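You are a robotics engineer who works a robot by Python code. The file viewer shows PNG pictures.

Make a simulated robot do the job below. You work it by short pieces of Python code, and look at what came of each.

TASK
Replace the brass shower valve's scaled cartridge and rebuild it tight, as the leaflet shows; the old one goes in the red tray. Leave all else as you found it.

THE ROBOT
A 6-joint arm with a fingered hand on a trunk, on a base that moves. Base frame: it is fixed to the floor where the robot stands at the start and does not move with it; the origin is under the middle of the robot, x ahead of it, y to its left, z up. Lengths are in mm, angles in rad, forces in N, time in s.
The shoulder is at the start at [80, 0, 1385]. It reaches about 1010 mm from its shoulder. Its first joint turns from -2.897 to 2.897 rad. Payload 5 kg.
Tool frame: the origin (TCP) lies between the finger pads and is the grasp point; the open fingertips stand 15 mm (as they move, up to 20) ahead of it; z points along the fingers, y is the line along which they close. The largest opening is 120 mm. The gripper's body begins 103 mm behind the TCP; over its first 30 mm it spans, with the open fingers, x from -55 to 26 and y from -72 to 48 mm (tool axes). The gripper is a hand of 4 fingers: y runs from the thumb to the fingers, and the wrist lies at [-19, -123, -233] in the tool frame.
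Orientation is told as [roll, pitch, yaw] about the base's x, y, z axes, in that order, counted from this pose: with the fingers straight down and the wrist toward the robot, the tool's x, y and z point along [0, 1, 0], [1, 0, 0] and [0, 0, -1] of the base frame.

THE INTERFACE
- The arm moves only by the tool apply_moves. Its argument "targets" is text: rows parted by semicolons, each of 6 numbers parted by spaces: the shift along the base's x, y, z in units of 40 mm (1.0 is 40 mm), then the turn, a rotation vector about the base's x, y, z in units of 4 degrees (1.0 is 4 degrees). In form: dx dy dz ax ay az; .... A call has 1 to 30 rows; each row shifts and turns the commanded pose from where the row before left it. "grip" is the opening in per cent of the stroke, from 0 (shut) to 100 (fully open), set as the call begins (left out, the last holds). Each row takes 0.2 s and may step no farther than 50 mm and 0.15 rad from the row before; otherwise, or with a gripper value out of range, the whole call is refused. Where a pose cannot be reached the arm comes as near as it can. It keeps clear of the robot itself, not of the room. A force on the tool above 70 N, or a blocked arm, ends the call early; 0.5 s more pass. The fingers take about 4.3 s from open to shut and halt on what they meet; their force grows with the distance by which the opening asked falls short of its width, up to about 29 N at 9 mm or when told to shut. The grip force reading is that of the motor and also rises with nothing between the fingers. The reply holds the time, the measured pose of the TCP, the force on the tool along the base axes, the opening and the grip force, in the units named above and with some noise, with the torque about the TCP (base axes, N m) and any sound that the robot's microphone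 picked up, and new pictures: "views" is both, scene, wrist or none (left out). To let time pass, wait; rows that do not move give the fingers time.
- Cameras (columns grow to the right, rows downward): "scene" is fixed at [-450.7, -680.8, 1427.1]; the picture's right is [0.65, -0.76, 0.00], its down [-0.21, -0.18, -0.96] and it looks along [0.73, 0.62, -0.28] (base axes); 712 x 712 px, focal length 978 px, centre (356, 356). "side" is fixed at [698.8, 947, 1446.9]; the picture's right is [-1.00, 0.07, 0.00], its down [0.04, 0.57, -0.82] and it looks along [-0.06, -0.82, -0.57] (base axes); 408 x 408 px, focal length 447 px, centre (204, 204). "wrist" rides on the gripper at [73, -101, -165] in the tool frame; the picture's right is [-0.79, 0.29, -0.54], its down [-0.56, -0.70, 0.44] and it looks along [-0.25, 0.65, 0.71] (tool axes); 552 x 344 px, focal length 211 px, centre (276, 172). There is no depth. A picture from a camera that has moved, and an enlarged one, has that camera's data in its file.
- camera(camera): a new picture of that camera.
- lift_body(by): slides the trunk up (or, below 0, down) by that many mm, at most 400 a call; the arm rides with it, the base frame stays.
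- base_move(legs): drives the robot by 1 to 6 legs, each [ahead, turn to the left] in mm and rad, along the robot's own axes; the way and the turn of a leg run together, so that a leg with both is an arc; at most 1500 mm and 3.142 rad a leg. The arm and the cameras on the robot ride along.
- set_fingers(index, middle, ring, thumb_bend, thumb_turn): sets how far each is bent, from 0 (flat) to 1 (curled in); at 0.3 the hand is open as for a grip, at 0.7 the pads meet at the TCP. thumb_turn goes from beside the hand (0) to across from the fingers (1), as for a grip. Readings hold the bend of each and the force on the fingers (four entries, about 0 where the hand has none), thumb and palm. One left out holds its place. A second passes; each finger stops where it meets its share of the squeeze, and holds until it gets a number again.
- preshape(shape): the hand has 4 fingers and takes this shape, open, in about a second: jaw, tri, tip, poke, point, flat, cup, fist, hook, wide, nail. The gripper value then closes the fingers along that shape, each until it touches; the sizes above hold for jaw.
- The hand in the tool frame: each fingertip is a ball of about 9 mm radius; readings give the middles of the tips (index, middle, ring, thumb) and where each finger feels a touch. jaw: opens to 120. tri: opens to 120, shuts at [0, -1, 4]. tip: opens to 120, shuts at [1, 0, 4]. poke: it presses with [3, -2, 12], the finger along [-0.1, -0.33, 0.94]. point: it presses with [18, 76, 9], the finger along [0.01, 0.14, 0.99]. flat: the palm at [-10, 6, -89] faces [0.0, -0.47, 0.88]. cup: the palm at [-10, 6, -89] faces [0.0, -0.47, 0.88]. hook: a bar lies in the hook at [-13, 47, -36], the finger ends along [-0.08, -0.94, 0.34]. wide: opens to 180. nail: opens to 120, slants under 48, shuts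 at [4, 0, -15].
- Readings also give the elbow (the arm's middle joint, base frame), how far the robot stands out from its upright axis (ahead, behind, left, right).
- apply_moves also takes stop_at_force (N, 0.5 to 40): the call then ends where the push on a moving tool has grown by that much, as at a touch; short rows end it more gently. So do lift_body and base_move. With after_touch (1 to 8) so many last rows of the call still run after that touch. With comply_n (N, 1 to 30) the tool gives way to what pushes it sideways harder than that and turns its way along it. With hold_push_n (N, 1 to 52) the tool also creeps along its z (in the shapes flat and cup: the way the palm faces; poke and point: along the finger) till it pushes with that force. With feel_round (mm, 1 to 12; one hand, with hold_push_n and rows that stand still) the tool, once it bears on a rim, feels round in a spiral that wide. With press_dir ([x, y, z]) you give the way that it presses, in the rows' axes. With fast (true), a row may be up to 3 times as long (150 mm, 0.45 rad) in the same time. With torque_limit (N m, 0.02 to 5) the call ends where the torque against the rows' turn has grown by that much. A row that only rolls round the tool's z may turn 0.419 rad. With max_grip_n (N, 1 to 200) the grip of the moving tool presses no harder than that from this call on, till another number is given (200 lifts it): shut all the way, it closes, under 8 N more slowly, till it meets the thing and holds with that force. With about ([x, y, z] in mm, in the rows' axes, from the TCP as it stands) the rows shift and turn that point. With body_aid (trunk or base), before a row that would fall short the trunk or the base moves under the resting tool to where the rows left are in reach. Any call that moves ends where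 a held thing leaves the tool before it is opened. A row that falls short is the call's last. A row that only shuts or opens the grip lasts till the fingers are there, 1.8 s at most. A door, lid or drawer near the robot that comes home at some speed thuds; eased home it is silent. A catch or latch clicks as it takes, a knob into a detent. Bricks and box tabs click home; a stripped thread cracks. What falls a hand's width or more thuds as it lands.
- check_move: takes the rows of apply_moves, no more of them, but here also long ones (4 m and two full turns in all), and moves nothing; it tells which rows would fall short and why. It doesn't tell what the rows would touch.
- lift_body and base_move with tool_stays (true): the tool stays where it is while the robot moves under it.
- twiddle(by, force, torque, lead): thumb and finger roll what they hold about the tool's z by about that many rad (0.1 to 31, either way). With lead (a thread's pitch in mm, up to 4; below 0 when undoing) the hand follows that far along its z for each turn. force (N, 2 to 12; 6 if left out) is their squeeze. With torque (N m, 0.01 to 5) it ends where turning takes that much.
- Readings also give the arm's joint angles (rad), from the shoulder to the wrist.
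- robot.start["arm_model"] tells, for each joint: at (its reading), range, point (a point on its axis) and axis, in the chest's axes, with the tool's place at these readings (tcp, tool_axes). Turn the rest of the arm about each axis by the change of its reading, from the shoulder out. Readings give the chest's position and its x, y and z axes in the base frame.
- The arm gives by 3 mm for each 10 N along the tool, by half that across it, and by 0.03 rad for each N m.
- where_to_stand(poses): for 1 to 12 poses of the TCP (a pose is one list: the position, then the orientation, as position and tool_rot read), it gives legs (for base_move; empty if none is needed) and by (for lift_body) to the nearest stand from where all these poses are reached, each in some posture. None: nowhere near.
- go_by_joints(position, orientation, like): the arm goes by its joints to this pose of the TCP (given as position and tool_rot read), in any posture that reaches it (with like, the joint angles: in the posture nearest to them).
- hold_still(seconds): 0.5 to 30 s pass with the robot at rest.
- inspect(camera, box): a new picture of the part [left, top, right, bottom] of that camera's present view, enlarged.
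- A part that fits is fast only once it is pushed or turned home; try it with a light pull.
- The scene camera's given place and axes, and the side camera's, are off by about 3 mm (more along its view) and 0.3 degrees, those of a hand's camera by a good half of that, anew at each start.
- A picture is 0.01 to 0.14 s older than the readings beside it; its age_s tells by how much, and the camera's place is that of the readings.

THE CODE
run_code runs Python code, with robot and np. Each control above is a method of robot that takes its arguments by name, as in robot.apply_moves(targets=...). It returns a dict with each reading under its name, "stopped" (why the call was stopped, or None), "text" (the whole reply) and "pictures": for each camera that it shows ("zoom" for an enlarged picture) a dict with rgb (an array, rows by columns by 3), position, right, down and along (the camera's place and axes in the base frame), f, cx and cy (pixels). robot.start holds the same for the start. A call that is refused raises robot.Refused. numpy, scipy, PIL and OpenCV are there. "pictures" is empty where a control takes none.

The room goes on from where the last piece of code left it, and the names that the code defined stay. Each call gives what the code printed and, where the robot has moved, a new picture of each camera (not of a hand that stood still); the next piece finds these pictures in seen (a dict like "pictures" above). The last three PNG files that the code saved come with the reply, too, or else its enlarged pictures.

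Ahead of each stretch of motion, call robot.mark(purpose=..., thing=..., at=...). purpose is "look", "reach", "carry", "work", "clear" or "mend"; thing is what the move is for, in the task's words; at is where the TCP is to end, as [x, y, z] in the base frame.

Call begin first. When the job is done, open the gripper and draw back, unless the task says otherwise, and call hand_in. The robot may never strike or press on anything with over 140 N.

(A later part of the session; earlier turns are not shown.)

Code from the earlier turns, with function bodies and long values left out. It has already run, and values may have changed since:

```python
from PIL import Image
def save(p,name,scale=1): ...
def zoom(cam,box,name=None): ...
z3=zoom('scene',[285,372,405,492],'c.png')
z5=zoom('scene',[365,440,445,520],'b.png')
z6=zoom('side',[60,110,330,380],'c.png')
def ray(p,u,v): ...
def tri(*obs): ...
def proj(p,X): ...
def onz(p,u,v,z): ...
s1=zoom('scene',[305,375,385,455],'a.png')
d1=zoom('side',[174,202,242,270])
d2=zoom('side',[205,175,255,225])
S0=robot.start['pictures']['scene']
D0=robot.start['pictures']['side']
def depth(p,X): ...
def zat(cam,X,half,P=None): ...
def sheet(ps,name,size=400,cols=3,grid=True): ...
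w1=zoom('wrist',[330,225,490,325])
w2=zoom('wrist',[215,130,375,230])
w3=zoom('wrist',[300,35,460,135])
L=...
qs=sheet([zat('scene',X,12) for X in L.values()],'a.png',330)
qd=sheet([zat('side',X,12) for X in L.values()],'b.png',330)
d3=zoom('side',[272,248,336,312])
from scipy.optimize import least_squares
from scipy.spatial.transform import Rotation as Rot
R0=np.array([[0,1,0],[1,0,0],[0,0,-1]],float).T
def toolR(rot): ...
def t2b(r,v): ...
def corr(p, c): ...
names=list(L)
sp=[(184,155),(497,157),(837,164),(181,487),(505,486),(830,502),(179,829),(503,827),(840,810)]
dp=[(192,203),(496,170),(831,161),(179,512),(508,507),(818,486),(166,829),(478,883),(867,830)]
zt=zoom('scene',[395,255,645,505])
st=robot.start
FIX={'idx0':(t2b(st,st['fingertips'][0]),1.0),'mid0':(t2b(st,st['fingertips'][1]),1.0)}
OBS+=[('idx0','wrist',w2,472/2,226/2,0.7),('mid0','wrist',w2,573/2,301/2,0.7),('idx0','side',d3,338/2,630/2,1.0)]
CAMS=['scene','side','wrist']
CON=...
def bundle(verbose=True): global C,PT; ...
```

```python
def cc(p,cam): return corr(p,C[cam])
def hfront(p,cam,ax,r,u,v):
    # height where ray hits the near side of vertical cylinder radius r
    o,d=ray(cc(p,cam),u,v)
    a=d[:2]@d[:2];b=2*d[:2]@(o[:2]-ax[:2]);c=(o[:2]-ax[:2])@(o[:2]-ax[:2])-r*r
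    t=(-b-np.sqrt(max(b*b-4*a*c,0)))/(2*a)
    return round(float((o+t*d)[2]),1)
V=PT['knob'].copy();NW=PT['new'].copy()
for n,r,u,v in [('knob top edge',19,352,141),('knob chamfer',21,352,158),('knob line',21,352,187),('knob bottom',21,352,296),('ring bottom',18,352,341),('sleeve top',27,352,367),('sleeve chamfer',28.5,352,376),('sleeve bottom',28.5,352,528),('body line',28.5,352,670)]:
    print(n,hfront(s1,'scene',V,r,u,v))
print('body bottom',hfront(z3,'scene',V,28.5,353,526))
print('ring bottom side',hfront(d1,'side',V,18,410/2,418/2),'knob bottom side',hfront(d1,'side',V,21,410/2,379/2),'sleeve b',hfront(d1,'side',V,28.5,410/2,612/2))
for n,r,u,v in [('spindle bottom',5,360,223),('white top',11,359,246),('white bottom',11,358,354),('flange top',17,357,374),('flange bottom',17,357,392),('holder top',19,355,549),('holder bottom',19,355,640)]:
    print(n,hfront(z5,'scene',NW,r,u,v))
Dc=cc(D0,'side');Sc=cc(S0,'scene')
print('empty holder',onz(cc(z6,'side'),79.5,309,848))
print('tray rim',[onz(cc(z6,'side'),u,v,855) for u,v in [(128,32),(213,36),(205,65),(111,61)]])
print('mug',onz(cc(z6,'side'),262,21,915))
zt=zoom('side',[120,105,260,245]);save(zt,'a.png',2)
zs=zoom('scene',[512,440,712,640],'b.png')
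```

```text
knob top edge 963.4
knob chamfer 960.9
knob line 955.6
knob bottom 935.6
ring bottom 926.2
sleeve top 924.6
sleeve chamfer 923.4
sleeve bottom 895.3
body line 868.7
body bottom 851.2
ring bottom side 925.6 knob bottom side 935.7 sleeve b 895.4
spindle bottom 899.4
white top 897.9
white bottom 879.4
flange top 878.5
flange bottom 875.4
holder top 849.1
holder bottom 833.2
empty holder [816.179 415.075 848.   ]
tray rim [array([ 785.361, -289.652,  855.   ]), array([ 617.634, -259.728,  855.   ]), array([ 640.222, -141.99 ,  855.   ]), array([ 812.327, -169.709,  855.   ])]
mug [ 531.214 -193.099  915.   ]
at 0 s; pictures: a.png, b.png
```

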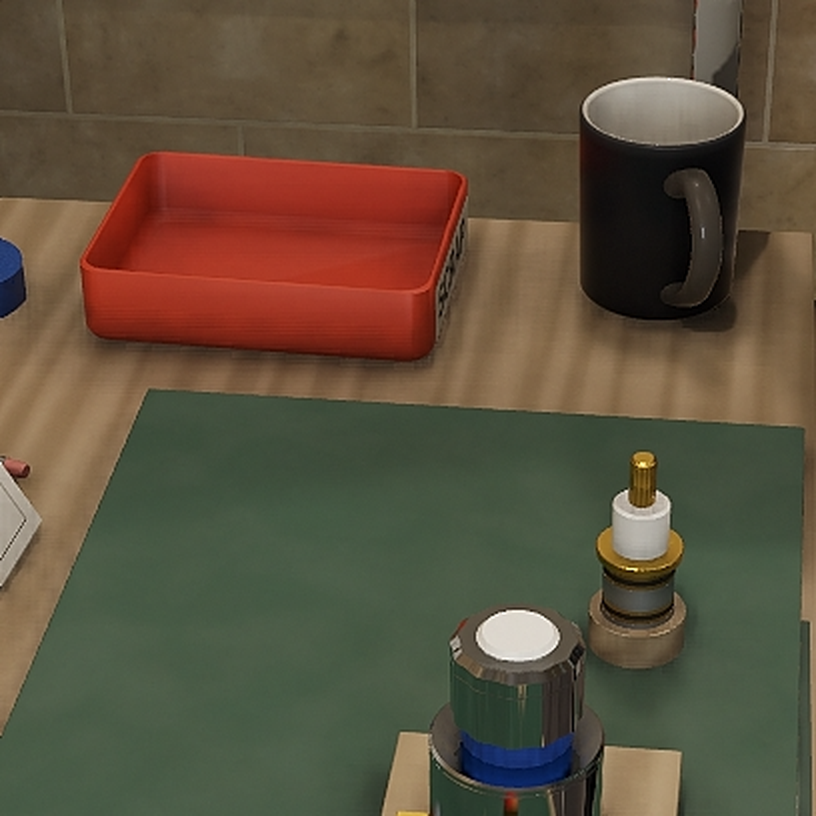

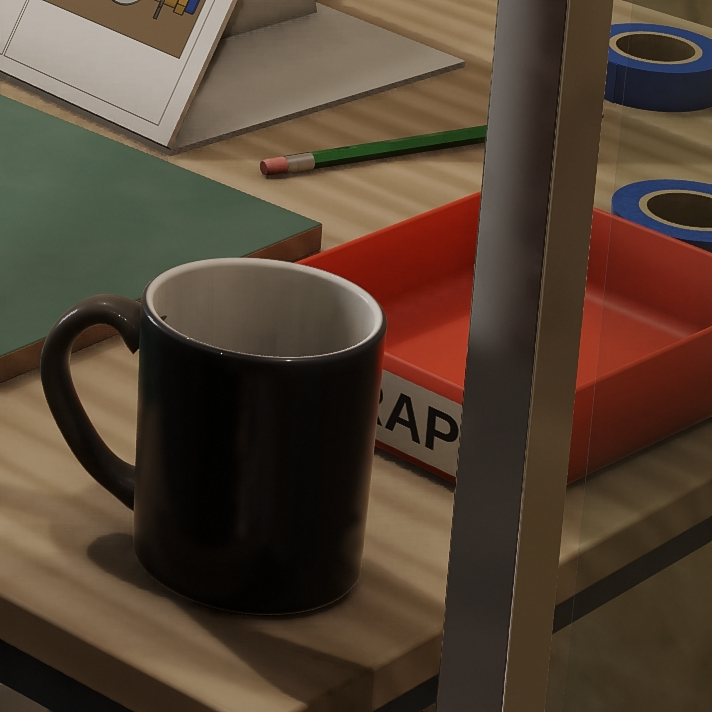

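```python
AM=st['arm_model'];Q0=np.array(AM['at']);RNG=np.array(AM['range'])
def fk(q,chest):
    R=np.eye(3);t=np.zeros(3);pts=[]
    for i in range(7):
        p=np.array(AM['point'][i]);a=np.array(AM['axis'][i])
        pts.append(R@p+t+chest)
        if np.linalg.norm(a)<0.5: continue
        Ri=Rot.from_rotvec(a/np.linalg.norm(a)*(q[i]-Q0[i])).as_matrix()
        t=t+R@(p-Ri@p);R=R@Ri
    return R@np.array(AM['tcp'])+t+chest,R@np.array(AM['tool_axes']).T,pts
JI=[0,1,3,4,5,6]
def ik(pos,rot,q,chest):
    Rt=toolR(rot)
    def f(x):
        qq=np.zeros(7);qq[JI]=x;p,R,_=fk(qq,chest)
        return np.r_[(p-pos)/200,Rot.from_matrix(R@Rt.T).as_rotvec()]
    r=least_squares(f,np.array(q)[JI]);qq=np.zeros(7);qq[JI]=r.x
    m=min(np.min((qq-RNG[:,0])[JI]),np.min((RNG[:,1]-qq)[JI]))
    return qq,round(float(m),2),round(float(np.abs(r.fun).max()),3)
ch=np.array(st['chest position'])
for name,P in [('valve',[640,293,930]),('valveup',[640,293,1010]),('new',[578,121,890]),('mat',[700,120,845]),('tray',[700,-205,880])]:
    print(name)
    for yaw in np.radians([-90,-60,-30,-15,0,15,30,60,90,120]):
        q,m,e=ik(np.array(P,float),[0,0,yaw],Q0*np.array([.3,1,1,1,0,1,0]),ch)
        print('  ',round(np.degrees(yaw)),q,m,e,fk(q,ch)[2][3].round())
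o,d=ray(Sc,660,450);o2,d2_=ray(Dc,246,70)
t=np.linalg.solve(np.array([d[:2],-d2_[:2]]).T,(o2-o)[:2]);print('post',o+d*t[0],o2+d2_*t[1])
```

```text
valve
   -90 [-0.654  0.887  0.     0.813 -0.57  -2.055  2.046] -0.05 0.0 [ 349.  208. 1158.]
   -60 [-0.678  0.676  0.     1.218 -0.685 -1.92   1.491] 0.09 0.0 [ 301.  180. 1092.]
   -30 [-0.648  0.517  0.     1.504 -0.594 -1.708  0.993] 0.3 0.0 [ 266.  143. 1050.]
   -15 [-0.609  0.459  0.     1.603 -0.479 -1.605  0.741] 0.4 0.0 [ 256.  124. 1037.]
   0 [-0.557  0.419  0.     1.668 -0.324 -1.521  0.478] 0.49 0.0 [ 250.  107. 1029.]
   15 [-0.495  0.402  0.     1.696 -0.141 -1.467  0.202] 0.54 0.0 [ 251.   94. 1025.]
   30 [-0.432  0.408  0.     1.686  0.055 -1.451 -0.08 ] 0.56 0.0 [ 258.   83. 1027.]
   60 [-0.329  0.487  0.     1.554  0.408 -1.529 -0.628] 0.48 0.0 [ 292.   73. 1043.]
   90 [-0.284  0.635  0.     1.295  0.621 -1.694 -1.133] 0.31 0.0 [ 341.   77. 1080.]
   120 [-0.297  0.832  0.     0.921  0.656 -1.853 -1.641] 0.15 0.0 [ 392.   97. 1139.]
valveup
   -90 [-0.654  0.922  0.     0.977 -0.643 -2.22   1.911] -0.21 0.0 [ 355.  213. 1170.]
   -60 [-0.678  0.743  0.     1.336 -0.739 -2.06   1.359] -0.05 0.0 [ 316.  192. 1111.]
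   -30 [-0.648  0.601  0.     1.61  -0.618 -1.865  0.882] 0.14 0.0 [ 288.  159. 1071.]
   -15 [-0.609  0.549  0.     1.707 -0.49  -1.778  0.65 ] 0.23 0.0 [ 280.  141. 1058.]
   0 [-0.557  0.514  0.     1.772 -0.327 -1.709  0.415] 0.3 0.0 [ 278.  125. 1049.]
   15 [-0.495  0.498  0.     1.8   -0.14  -1.665  0.174] 0.34 0.0 [ 280.  110. 1046.]
   30 [-0.432  0.504  0.     1.79   0.055 -1.65  -0.069] 0.36 0.0 [ 289.   97. 1047.]
   60 [-0.329  0.575  0.     1.66   0.411 -1.706 -0.551] 0.3 0.0 [ 319.   83. 1064.]
   90 [-0.284  0.706  0.     1.409  0.643 -1.843 -1.021] 0.16 0.0 [ 361.   83. 1100.]
   120 [-0.297  0.877  0.     1.068  0.702 -2.003 -1.512] 0.0 0.0 [ 402.  100. 1155.]
new
   -90 [-0.469  0.437  0.     1.515 -0.698 -2.153  1.704] -0.15 0.0 [ 264.   95. 1032.]
   -60 [-0.476  0.286  0.     1.75  -0.691 -1.91   1.243] 0.1 0.0 [ 214.   71. 1005.]
   -30 [-0.406  0.157  0.     1.93  -0.505 -1.653  0.774] 0.35 0.0 [173.  41. 989.]
   -15 [-0.341  0.115  0.     1.985 -0.348 -1.546  0.512] 0.46 0.0 [159.  29. 985.]
   0 [-0.262  0.094  0.     2.011 -0.157 -1.477  0.225] 0.53 0.0 [154.  21. 983.]
   15 [-0.179  0.099  0.     2.004  0.05  -1.46  -0.072] 0.55 0.0 [157.  15. 984.]
   30 [-0.104  0.129  0.     1.967  0.248 -1.496 -0.362] 0.51 0.0 [170.  10. 986.]
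   60 [-0.009  0.243  0.     1.813  0.548 -1.673 -0.873] 0.33 0.0 [215.   2. 999.]
   90 [ 0.005  0.391  0.     1.589  0.688 -1.897 -1.319] 0.11 0.0 [ 270.   -0. 1023.]
   120 [-0.041  0.539  0.     1.344  0.669 -2.108 -1.767] -0.1 0.0 [ 321.   11. 1055.]
mat
   -90 [-0.383  0.759  0.     0.814 -0.611 -1.799  1.881] 0.21 0.0 [ 365.  116. 1116.]
   -60 [-0.379  0.54   0.     1.21  -0.639 -1.628  1.348] 0.38 0.0 [ 305.   91. 1056.]
   -30 [-0.314  0.396  0.     1.446 -0.471 -1.396  0.813] 0.61 0.0 [ 263.   60. 1024.]
   -15 [-0.26   0.355  0.     1.51  -0.317 -1.3    0.518] 0.71 0.0 [ 251.   47. 1017.]
   0 [-0.197  0.339  0.     1.535 -0.125 -1.239  0.199] 0.77 0.0 [ 248.   35. 1014.]
   15 [-0.134  0.348  0.     1.52   0.081 -1.227 -0.13 ] 0.78 0.0 [ 253.   24. 1015.]
   30 [-0.078  0.383  0.     1.466  0.276 -1.264 -0.45 ] 0.74 0.0 [ 267.   16. 1022.]
   60 [-0.005  0.518  0.     1.247  0.552 -1.427 -1.028] 0.58 0.0 [ 314.    2. 1050.]
   90 [ 0.006  0.726  0.     0.875  0.646 -1.599 -1.557] 0.41 0.0 [ 379.   -1. 1106.]
   120 [-0.033  1.061  0.     0.208  0.558 -1.575 -2.145] 0.17 0.029 [ 453.   13. 1220.]
tray
   -90 [ 0.137  0.617  0.     1.179 -0.642 -1.668  1.327] 0.34 0.0 [ 344.  -36. 1075.]
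   -60 [ 0.199  0.471  0.     1.429 -0.472 -1.453  0.796] 0.55 0.0 [ 294.  -42. 1040.]
   -30 [ 0.309  0.412  0.     1.525 -0.133 -1.305  0.207] 0.7 0.0 [ 268.  -60. 1027.]
   -15 [ 0.37   0.421  0.     1.512  0.068 -1.29  -0.106] 0.72 0.0 [ 267.  -72. 1029.]
   0 [ 0.425  0.454  0.     1.458  0.259 -1.318 -0.413] 0.69 0.0 [ 274.  -87. 1036.]
   15 [ 0.468  0.51   0.     1.365  0.421 -1.381 -0.705] 0.63 0.0 [ 287. -104. 1048.]
   30 [ 0.497  0.585  0.     1.234  0.542 -1.462 -0.981] 0.55 0.0 [ 305. -122. 1067.]
   60 [ 0.51   0.797  0.     0.843  0.646 -1.618 -1.518] 0.39 0.0 [ 357. -154. 1128.]
   90 [ 0.474  1.114  0.     0.208  0.564 -1.597 -2.105] 0.17 0.034 [ 420. -174. 1240.]
   120 [ 0.409  1.134  0.     0.208  0.375 -1.728 -2.512] 0.17 0.12 [ 433. -152. 1248.]
post [ 487.847 -288.769 1051.889] [ 487.847 -288.769 1034.292]
at 0 s; pictures: none, as the robot has not moved
```

```python
R=robot.start
LOG=[]
def show(r,full=False):
    global R
    R=r;LOG.append(r)
    if full: print(r['text']);return r
    print('t',r['time_s'],'pos',r['position'],'rot',r['tool_rot'],'F',r['contact_force'],'T',r['ft_torque'],'w',r['width'],'gf',r['gripper_force'],'stopped',r['stopped'])
    print('   tips',r['fingertips'],'ff',r['finger forces'])
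    ex={k:v for k,v in r.items() if k not in robot.start}
    if ex: print('   ',ex)
    return r
def fmt(rows): return '; '.join(' '.join('%.4f'%x for x in list(np.array(r[:3])/40)+list(np.degrees(r[3:6])/4)) for r in rows)
def pathrows(start,wps,vmax=38,blend=25,yaw=0,acc=14,rv=None):
    P=[np.array(start,float)]+[np.array(w,float) for w in wps]
    pts=[P[0]]
    for i in range(1,len(P)-1):
        a=P[i]-P[i-1];b=P[i+1]-P[i];la=np.linalg.norm(a);lb=np.linalg.norm(b)
        ra=min(blend,la*(0.5 if i>1 else 0.9));rb=min(blend,lb*(0.5 if i<len(P)-2 else 0.9))
        A=P[i]-a/la*ra;B=P[i]+b/lb*rb
        for t in np.linspace(0,1,12): pts.append((1-t)**2*A+2*t*(1-t)*P[i]+t*t*B)
    pts.append(P[-1]);pts=np.array(pts)
    s=np.r_[0,np.cumsum(np.linalg.norm(np.diff(pts,axis=0),axis=1))];Lg=s[-1]
    for n in range(1,31):
        v=np.minimum(np.minimum((np.arange(n)+0.6)*acc,(np.arange(n)[::-1]+0.4)*acc),vmax)
        if v.sum()>=Lg: break
    u=np.r_[0,np.cumsum(v)/v.sum()]
    Q=np.array([np.interp(u*Lg,s,pts[:,k]) for k in range(3)]).T
    rv=np.array([0,0,yaw]) if rv is None else np.array(rv)
    return [np.r_[Q[i+1]-Q[i],rv*(u[i+1]-u[i])] for i in range(n)]
def go(wps,vmax=38,blend=25,yaw=0,acc=14,rv=None,still=0,start=None,full=False,**kw):
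    rows=pathrows(R['position'] if start is None else start,wps,vmax,blend,yaw,acc,rv)+[np.zeros(6)]*still
    return show(robot.apply_moves(targets=fmt(rows),**kw),full)
def mv(rows,full=False,**kw):
    rows=[np.r_[r,np.zeros(6-len(r))] for r in rows]
    return show(robot.apply_moves(targets=fmt(rows),**kw),full)
def pct(w): return w/120*100
robot.mark(purpose='reach',thing='valve knob',at=[640,295,958])
show(robot.preshape(shape='tri'))
go([[640.4,295,1000]],grip=pct(66),full=True)
```

```text
t 0.9 pos [473.0, 536.0, 1010.3] rot [-0.001, 0.0, 0.0] F [-1.9, 0.3, -0.7] T [0.01, 0.03, 0.03] w 118.4 gf 0.1 stopped None
   tips [[11.0, 68.7, 3.8], [-11.6, 68.8, 4.9], [-32.0, -7.6, -63.5], [-0.7, -70.2, 1.1]] ff [0.1, 0.0, 0.0, 0.0, 0.1, 0.0]
time_s: 3.5
position: [642.2, 294.0, 999.1]
tool_rot: [-0.001, 0.001, 0.0]
contact_force: [-0.3, 0.3, 0.0]
ft_torque: [0.0, -0.03, -0.02]
width: 65.8
gripper_force: 0.1
shape: tri
bend: [0.48, 0.48, 0.95, 0.48, 1.0]
finger forces: [0.0, 0.1, 0.0, 0.0, 0.0, 0.1]
fingertips: [[11.4, 41.2, 5.7], [-11.3, 41.7, 4.8], [-33.2, -8.9, -65.1], [0.5, -42.8, 4.5]]
joint angles: [-0.557, 0.503, 0.0, 1.756, -0.325, -1.682, 0.424]
elbow: [274.7, 123.7, 1046.7]
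joints allow a turn about the tool's z of: [0.873, -2.094]
trunk travel left (down, up): [-664.0, 176.0]
robot x, y, heading: [-3.2, -1.2, -0.003]
stands out: [724.0, 296.0, 384.0, 338.0]
chest position: [-0.8, 1.0, 1384.8]
chest axes: [[1.0, 0.0, 0.0], [0.0, 1.0, -0.0001], [0.0, 0.0001, 1.0]]
at 4 s; pictures: scene, wrist, side
```

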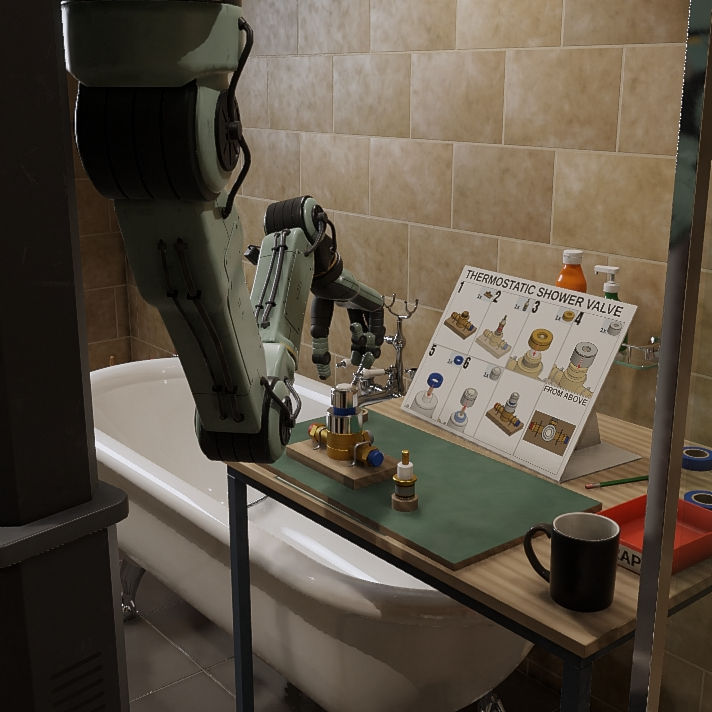

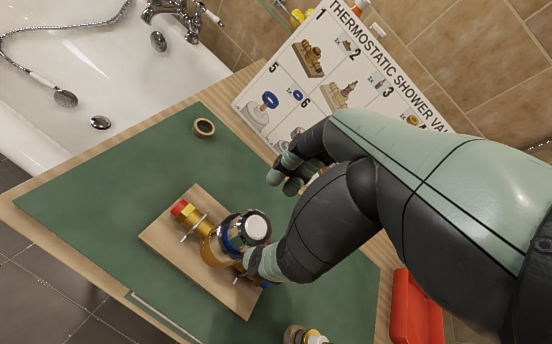

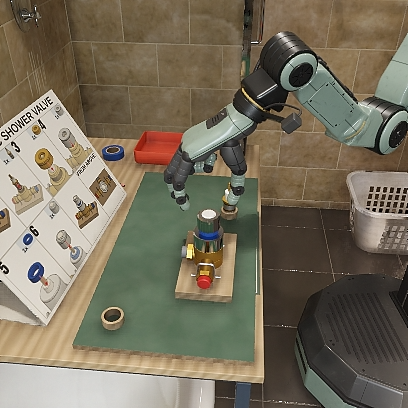

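```python
r1=R
W1=seen['wrist']
rr=robot.camera(camera='wrist');print(rr.keys());print(rr['text'])
print(W1['position'],rr['pictures']['wrist']['position'])
LW=['knob','blk_nl','blk_nr','mat_nl','lf_bl','lf_1']
qw=sheet([zat('wrist',PT[n],18,W1) for n in LW],'a.png',344,2)
s2=zoom('scene',[300,325,400,425],'b.png')
d4=zoom('side',[170,165,255,250]);save(d4,'c.png',2)
for t in r1['fingertips']:
    X=t2b(r1,t);print(X,proj(cc(s2,'scene'),X),2*proj(cc(d4,'side'),X))
print([proj(cc(q,'wrist'),PT[n]) for q,n in zip(qw,LW)])
```

```text
dict_keys(['stopped', 'text', 'taken', 'pictures'])
taken
[ 541.1  366.2 1163.4] [ 541.1  366.2 1163.4]
[683.394 305.394 993.347] [401.188 260.041] [144.541 394.488]
[683.895 282.695 994.27 ] [479.621 274.187] [137.129 320.874]
[ 633.365  260.865 1064.242] [404.985  27.724] [399.44 -73.16]
[599.396 294.495 994.642] [183.331 345.814] [592.697 336.497]
[array([288.292, 157.271]), array([832.708, 156.09 ]), array([291.769, 498.502]), array([655.147, 503.011]), array([282.832, 846.555]), array([837.475, 737.8  ])]
at 4 s; pictures: a.png, b.png, c.png
```

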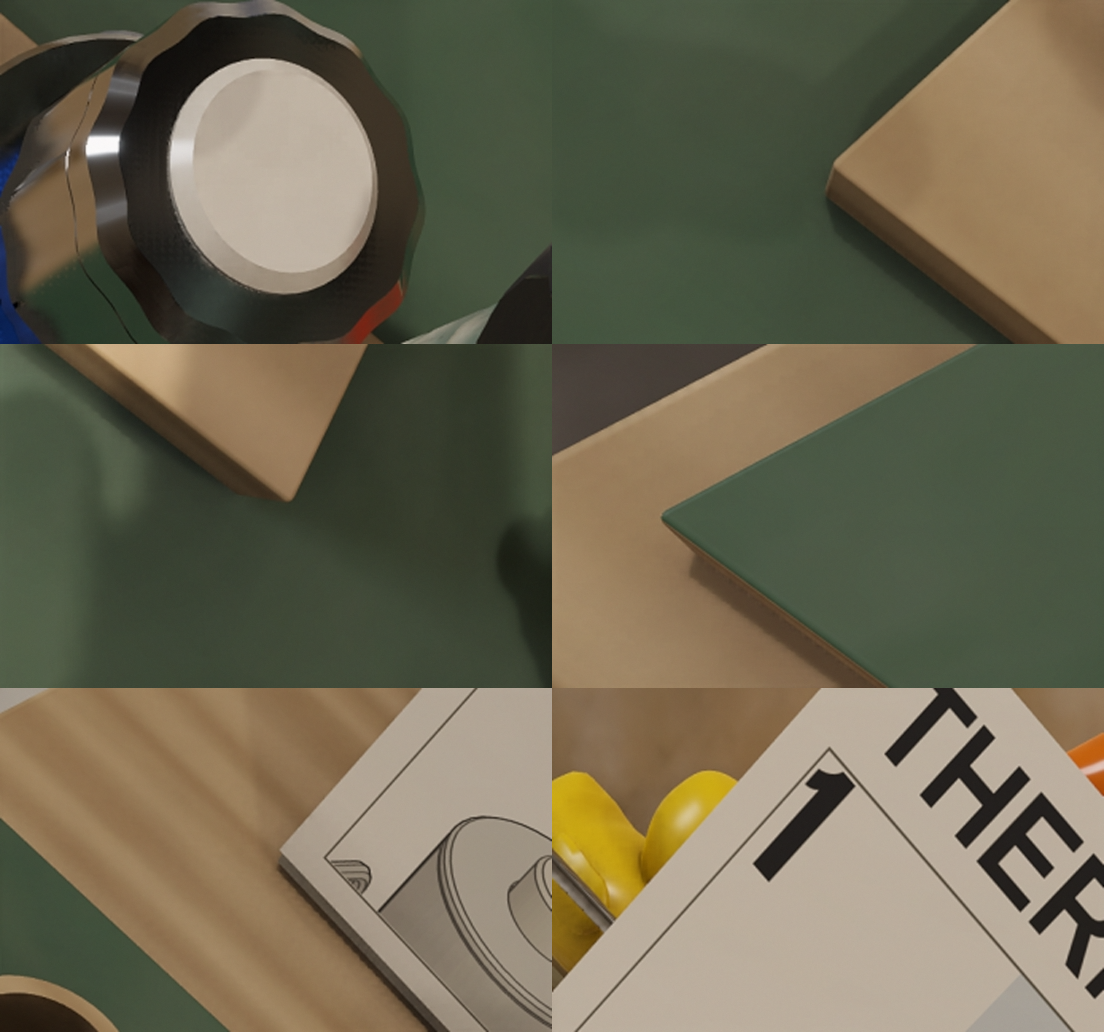

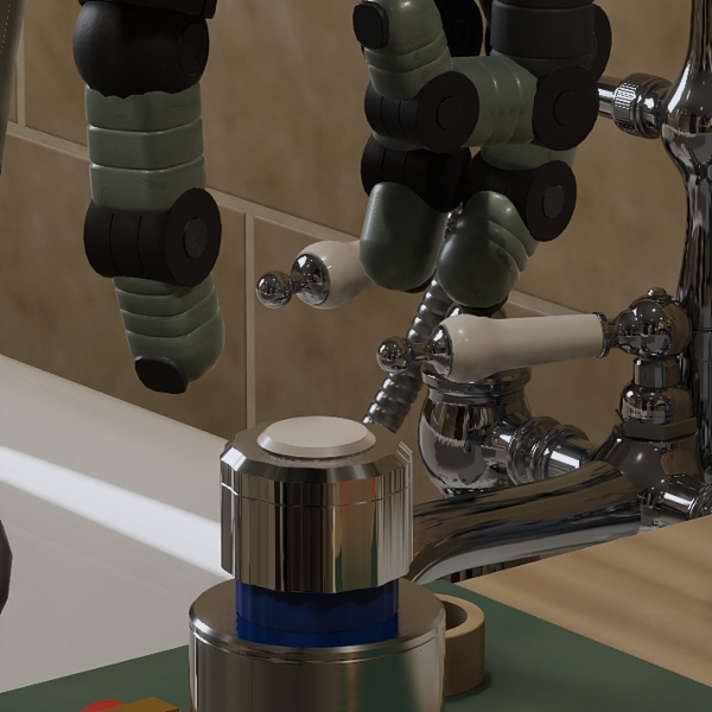

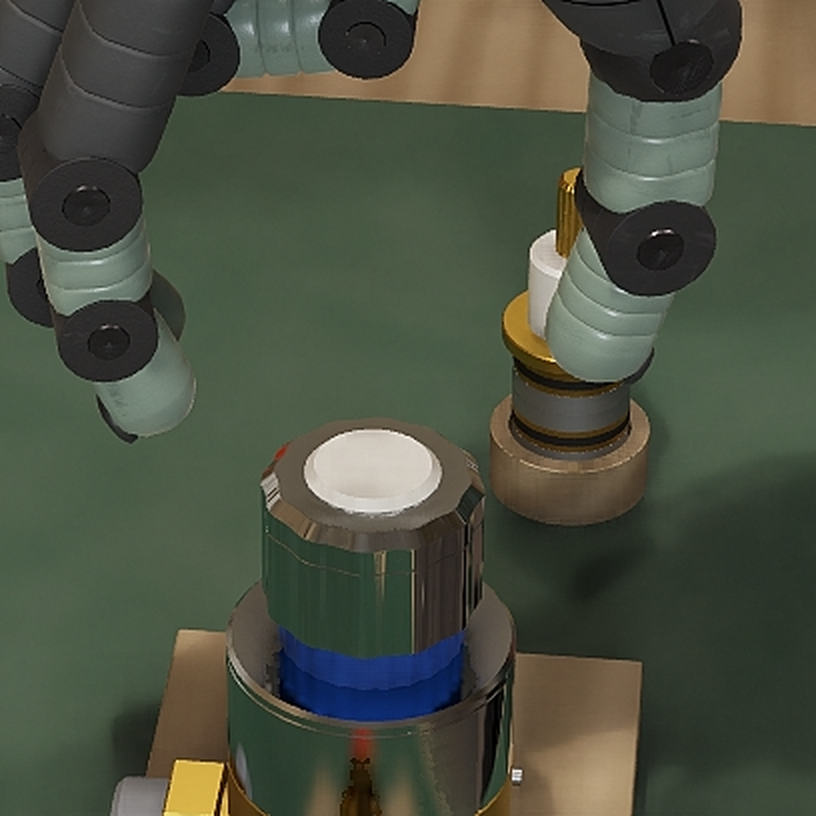

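```python
for n,q,uv in zip(LW,qw,[(283.5,170.5),(834,162),(291,502),(660,517),(279,849),(829,748)]):
    OBS.append((n,'wrist',q,*uv,0.6))
for n,i,a,b in [('idx1',0,(399,252),(151,392)),('mid1',1,(476,270),(141,316)),('th1',3,(180,337),(596,331))]:
    FIX[n]=(t2b(r1,r1['fingertips'][i]),0.8)
    OBS.extend([(n,'scene',s2,*a,0.7),(n,'side',d4,b[0]/2,b[1]/2,0.7)])
bundle()
q=np.array(r1['joint angles']);print(fk(q,np.array(r1['chest position']))[0])
```

```text
cost 13.909969555197991 59
{'scene': array([-0.848, -1.411,  0.326,  0.001, -0.008, -0.002]), 'side': array([ 0.702,  0.452, -0.746, -0.003, -0.   , -0.002]), 'wrist': array([-0.09 ,  1.211,  3.095, -0.005, -0.003,  0.005])}
blk_nl [605.858 389.708 849.023] [0.63  0.636 0.628]
blk_nr [573.118 213.112 849.038] [0.657 0.657 0.625]
idx0 [ 541.855  544.048 1006.087] [0.699 0.675 0.74 ]
idx1 [683.114 305.491 993.339] [0.58  0.62  0.567]
knob [640.597 292.138 964.4  ] [0.556 0.586 0.554]
lf_1 [1056.44   366.853 1059.233] [1.485 0.84  0.842]
lf_bl [933.509 411.724 824.026] [0.942 0.737 0.767]
lf_br [821.452   5.644 823.918] [1.015 0.917 0.754]
lf_tl [1076.403  370.631 1084.863] [1.474 0.993 0.768]
lf_tr [ 965.369  -33.396 1084.833] [1.071 1.033 0.734]
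mat_fr [778.185 -89.126 830.995] [1.085 1.02  0.669]
mat_nl [585.423 515.437 830.999] [0.649 0.677 0.649]
mat_nr [483.573 -34.146 831.016] [1.017 1.024 0.666]
mid0 [ 542.726  521.537 1004.776] [0.835 0.722 0.828]
mid1 [683.619 282.656 994.043] [0.583 0.62  0.566]
new [578.196 120.729 917.78 ] [0.699 0.721 0.587]
neww [578.195 120.722 897.31 ] [0.707 0.73  0.666]
tb_nl [571.63  535.641 818.701] [1.178 1.19  1.426]
th1 [599.344 294.593 994.883] [0.58  0.625 0.565]
[ 641.375  294.204 1000.083]
at 4 s; pictures: none, as the robot has not moved
```

```python
V=PT['knob'].copy();NW=PT['new'].copy();MAT=831.0
robot.mark(purpose='reach',thing='valve knob',at=[640.3,292.1,952])
go([[640.4,292.1,952]],vmax=20,acc=10)
mv([[0,0,0]]*2,grip=0,max_grip_n=15,full=True)
```

```text
t 4.9 pos [639.6, 291.6, 952.3] rot [-0.001, 0.001, 0.0] F [0.6, 1.2, 0.1] T [0.0, 0.01, -0.02] w 65.8 gf 0.1 stopped None
   tips [[11.4, 41.2, 5.7], [-11.3, 41.7, 4.8], [-33.2, -8.9, -65.1], [0.5, -42.8, 4.5]] ff [0.0, 0.0, 0.0, 0.1, 0.1, 0.0]
    {"joints allow a turn about the tool's z of": [1.047, -2.618]}
time_s: 7.8
position: [639.8, 291.4, 952.1]
tool_rot: [-0.001, 0.0, 0.0]
contact_force: [1.8, -0.4, -1.0]
mean force: [0.7, -0.09, 0.05]
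ft_torque: [-0.02, -0.07, -0.03]
width: 34.3
gripper_force: 14.6
shape: tri
bend: [0.6, 0.59, 1.0, 0.58, 1.0]
finger forces: [7.6, 6.9, 0.0, 0.0, 12.7, 0.0]
fingertips: [[11.4, 24.3, 5.0], [-11.3, 25.4, 3.9], [-33.6, -5.7, -77.9], [0.3, -28.1, 2.7]]
touch: [[8.8, 19.6, 5.7], [-8.3, 19.1, 3.5], -, [0.3, -21.0, 3.6]]
joint angles: [-0.559, 0.44, 0.0, 1.707, -0.325, -1.578, 0.461]
elbow: [256.7, 109.5, 1032.3]
joints allow a turn about the tool's z of: [1.047, -2.618]
trunk travel left (down, up): [-664.0, 176.0]
robot x, y, heading: [-3.2, -1.2, -0.003]
stands out: [712.0, 296.0, 383.0, 338.0]
chest position: [1.5, -0.3, 1385.5]
chest axes: [[1.0, -0.0001, -0.0007], [0.0001, 1.0, -0.0001], [0.0007, 0.0001, 1.0]]
at 8 s; pictures: scene, wrist, side
```

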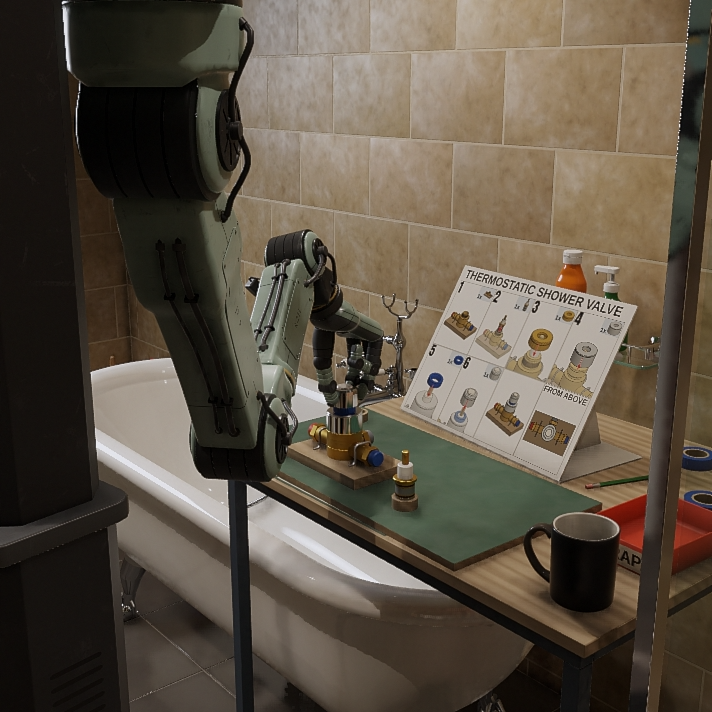

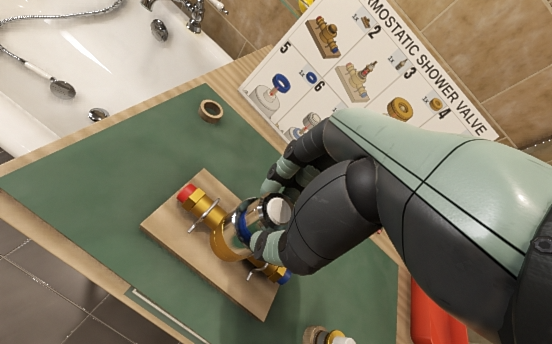

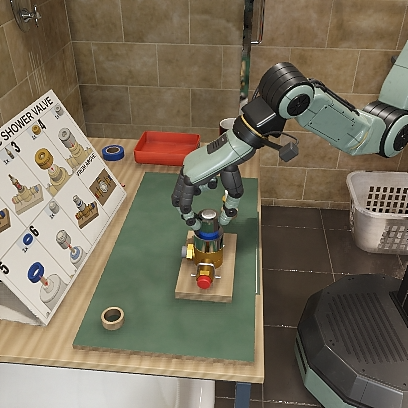

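```python
G={'knob':R}
robot.mark(purpose='work',thing='valve knob',at=[640,291.5,986])
mv([[0,0,2]]*3,stop_at_force=30)
if R['stopped'] is None:
    mv([[0,0,4]]*7,stop_at_force=30)
def look(X,hs=45,hd=36,hw=50,wrist=True):
    global ps,pd,pw
    ps=cc(zat('scene',X,hs,Sc),'scene');save(ps,'a.png')
    pd=cc(zat('side',X,hd,Dc),'side');save(pd,'b.png',2)
    for k in ('f','cx','cy'): pd[k]=pd[k]*2
    if wrist:
        Wn=cc(robot.camera(camera='wrist')['pictures']['wrist'],'wrist')
        pw=cc(zat('wrist',X,hw,Wn),'wrist');save(pw,'c.png',2)
        for k in ('f','cx','cy'): pw[k]=pw[k]*2
Dc=cc(D0,'side');Sc=cc(S0,'scene')
look([640,292,955],50,42)
```

```text
t 9.1 pos [639.0, 292.8, 959.5] rot [-0.001, 0.0, 0.0] F [0.4, -0.3, -0.6] T [-0.04, 0.01, 0.0] w 34.1 gf 15.3 stopped None
   tips [[11.4, 24.3, 5.0], [-11.3, 25.4, 3.9], [-34.5, -4.7, -77.7], [0.3, -28.1, 2.7]] ff [6.9, 6.4, 0.0, 0.0, 13.5, 0.0]
    {'touch': [[8.7, 18.8, 5.2], [-8.2, 18.9, 4.3], None, [0.3, -19.9, 3.0]], "joints allow a turn about the tool's z of": [1.047, -2.618], 'heard': 'pop'}
t 11.0 pos [639.3, 292.8, 985.9] rot [-0.001, 0.0, 0.0] F [0.3, 0.0, -1.8] T [-0.03, -0.01, -0.03] w 34.1 gf 14.7 stopped None
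   tips [[11.4, 24.3, 5.0], [-11.3, 25.4, 3.9], [-34.5, -4.7, -77.7], [0.3, -28.1, 2.7]] ff [7.3, 7.2, 0.0, 0.1, 13.4, 0.0]
    {'touch': [[8.9, 18.1, 4.6], [-8.8, 19.2, 4.4], None, [0.4, -19.8, 3.0]], "joints allow a turn about the tool's z of": [0.873, -2.269]}
at 11 s; pictures: scene, wrist, side, a.png, b.png, c.png
```

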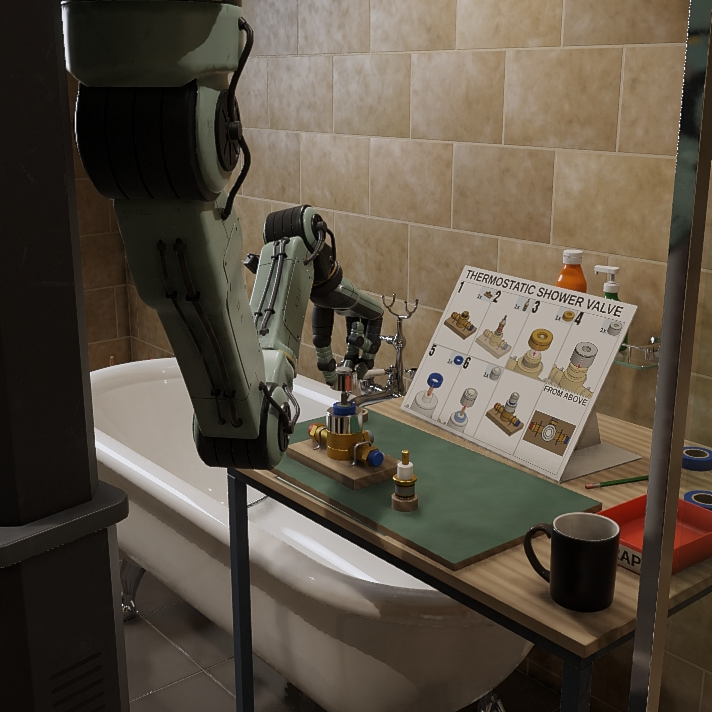

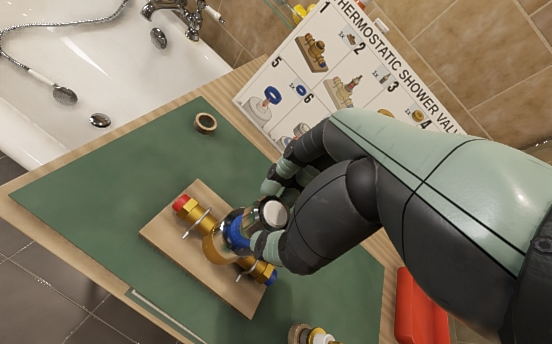

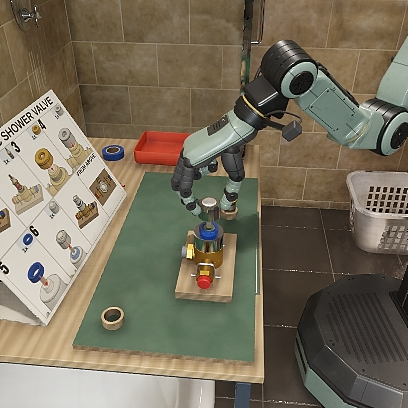

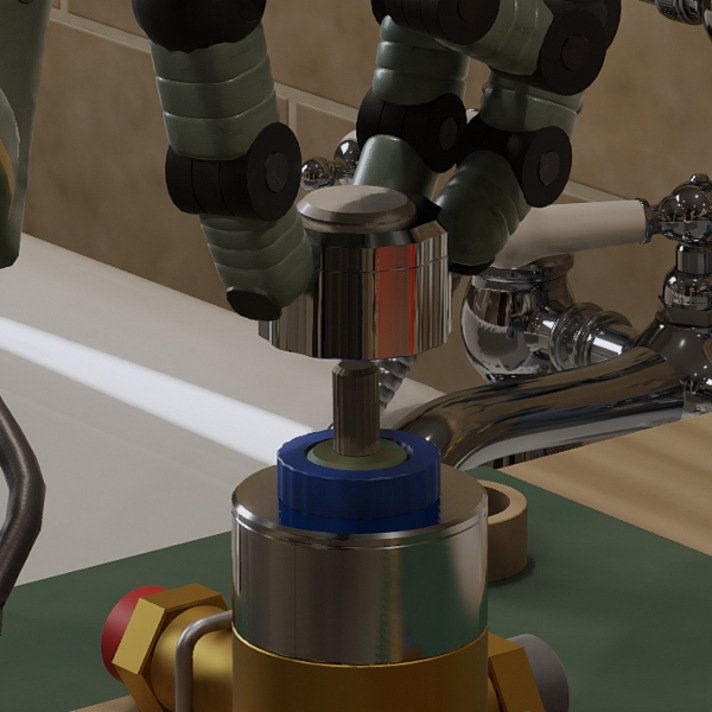

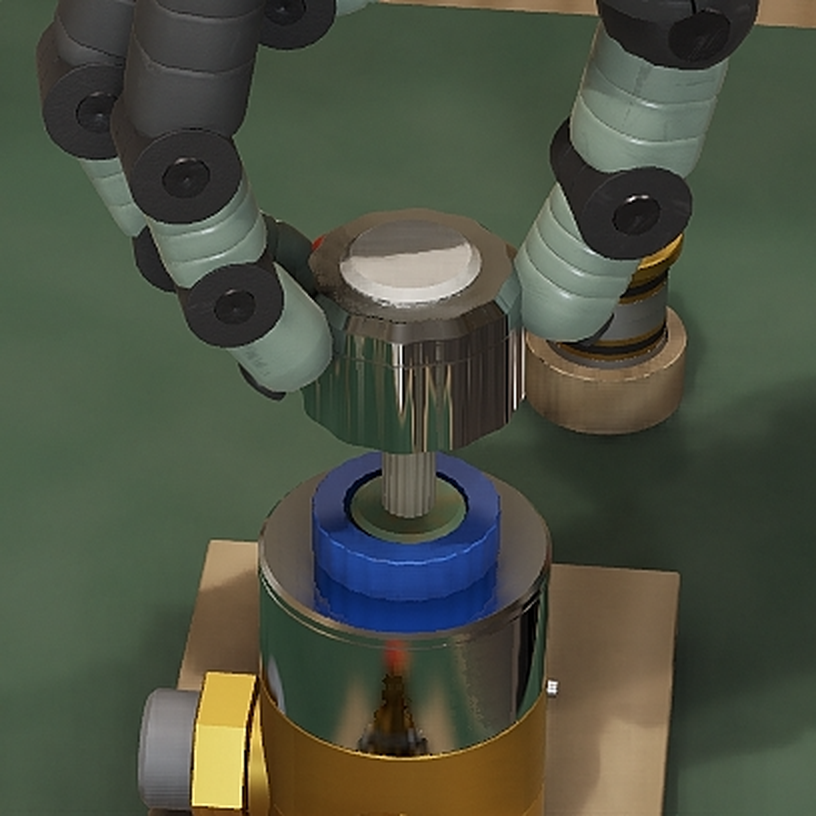

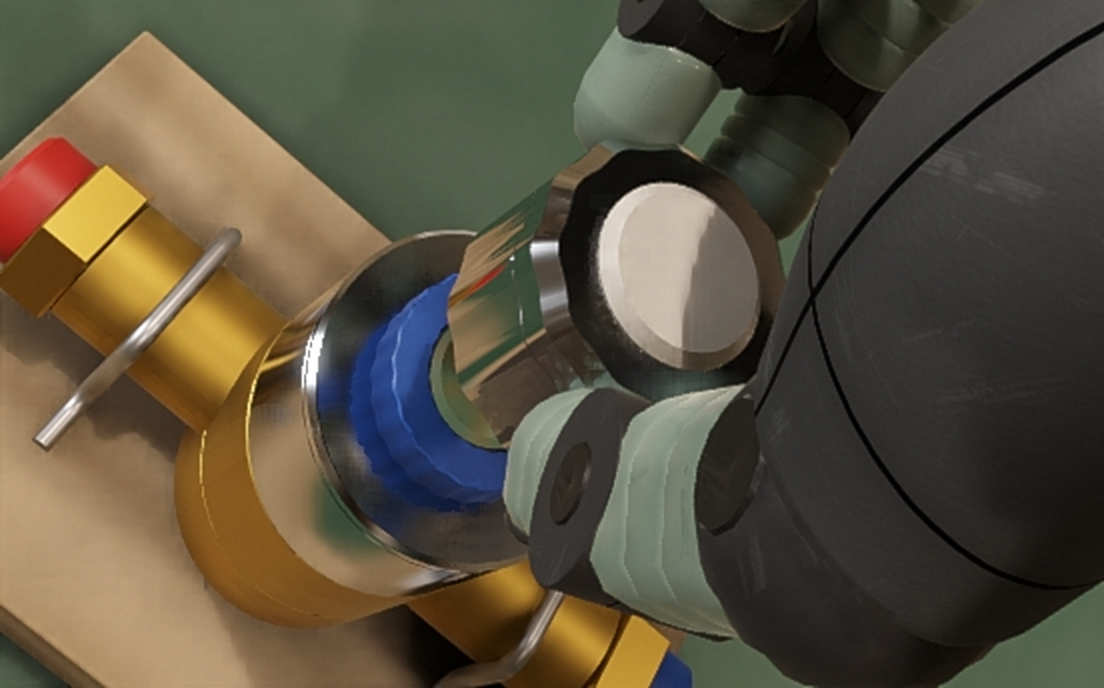

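```python
print('spindle top',hfront(corr(ps,np.zeros(6)) | {k:S0[k] for k in ('position','right','down','along')},'scene',V,4,356,369))
SP={'knob':np.array([660,440.]),'ring':np.array([725,150.]),'sleeve':np.array([712,80.]),'nut':np.array([700,5.])}
robot.mark(purpose='carry',thing='valve knob',at=[660,440,849])
go([[660,440,986],[660,440,856]],blend=75)
mv([[0,0,-1.5]]*8,stop_at_force=3)
look([660,440,850],50,50)
```

```text
spindle top 953.8
t 13.4 pos [660.5, 439.2, 859.2] rot [-0.001, 0.0, 0.0] F [-0.1, -0.1, 0.8] T [-0.03, -0.03, 0.0] w 33.1 gf 14.9 stopped None
   tips [[11.4, 24.3, 5.0], [-11.3, 25.4, 3.9], [-34.5, -4.7, -77.7], [1.7, -27.9, 3.3]] ff [7.7, 6.9, 0.0, 0.0, 13.4, 0.0]
    {'touch': [[8.3, 17.1, 5.6], [-8.5, 18.8, 4.1], None, [1.2, -21.4, 3.1]], "joints allow a turn about the tool's z of": [0.698, -1.571]}
t 14.5 pos [660.5, 439.4, 858.9] rot [-0.001, -0.002, 0.0] F [0.5, -0.2, 1.7] T [0.03, -0.04, 0.02] w 33.1 gf 15.0 stopped stopped in row 3: the force on the tool changed by as much as was asked; the commanded pose now lies on the row's line, as far along as the tool got
   tips [[11.4, 24.3, 5.0], [-11.3, 25.4, 3.9], [-34.5, -4.7, -77.7], [1.7, -27.9, 3.3]] ff [8.0, 7.2, 0.0, 0.0, 13.8, 0.0]
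    {'touch': [[9.2, 17.6, 4.9], [-7.1, 18.4, 4.4], None, [1.4, -20.5, 2.9]], "joints allow a turn about the tool's z of": [0.524, -1.571], 'stopped in row 3': "the force on the tool changed by as much as was asked; the commanded pose now lies on the row's line, as far along as the tool got"}
at 14 s; pictures: scene, wrist, side, a.png, b.png, c.png
```

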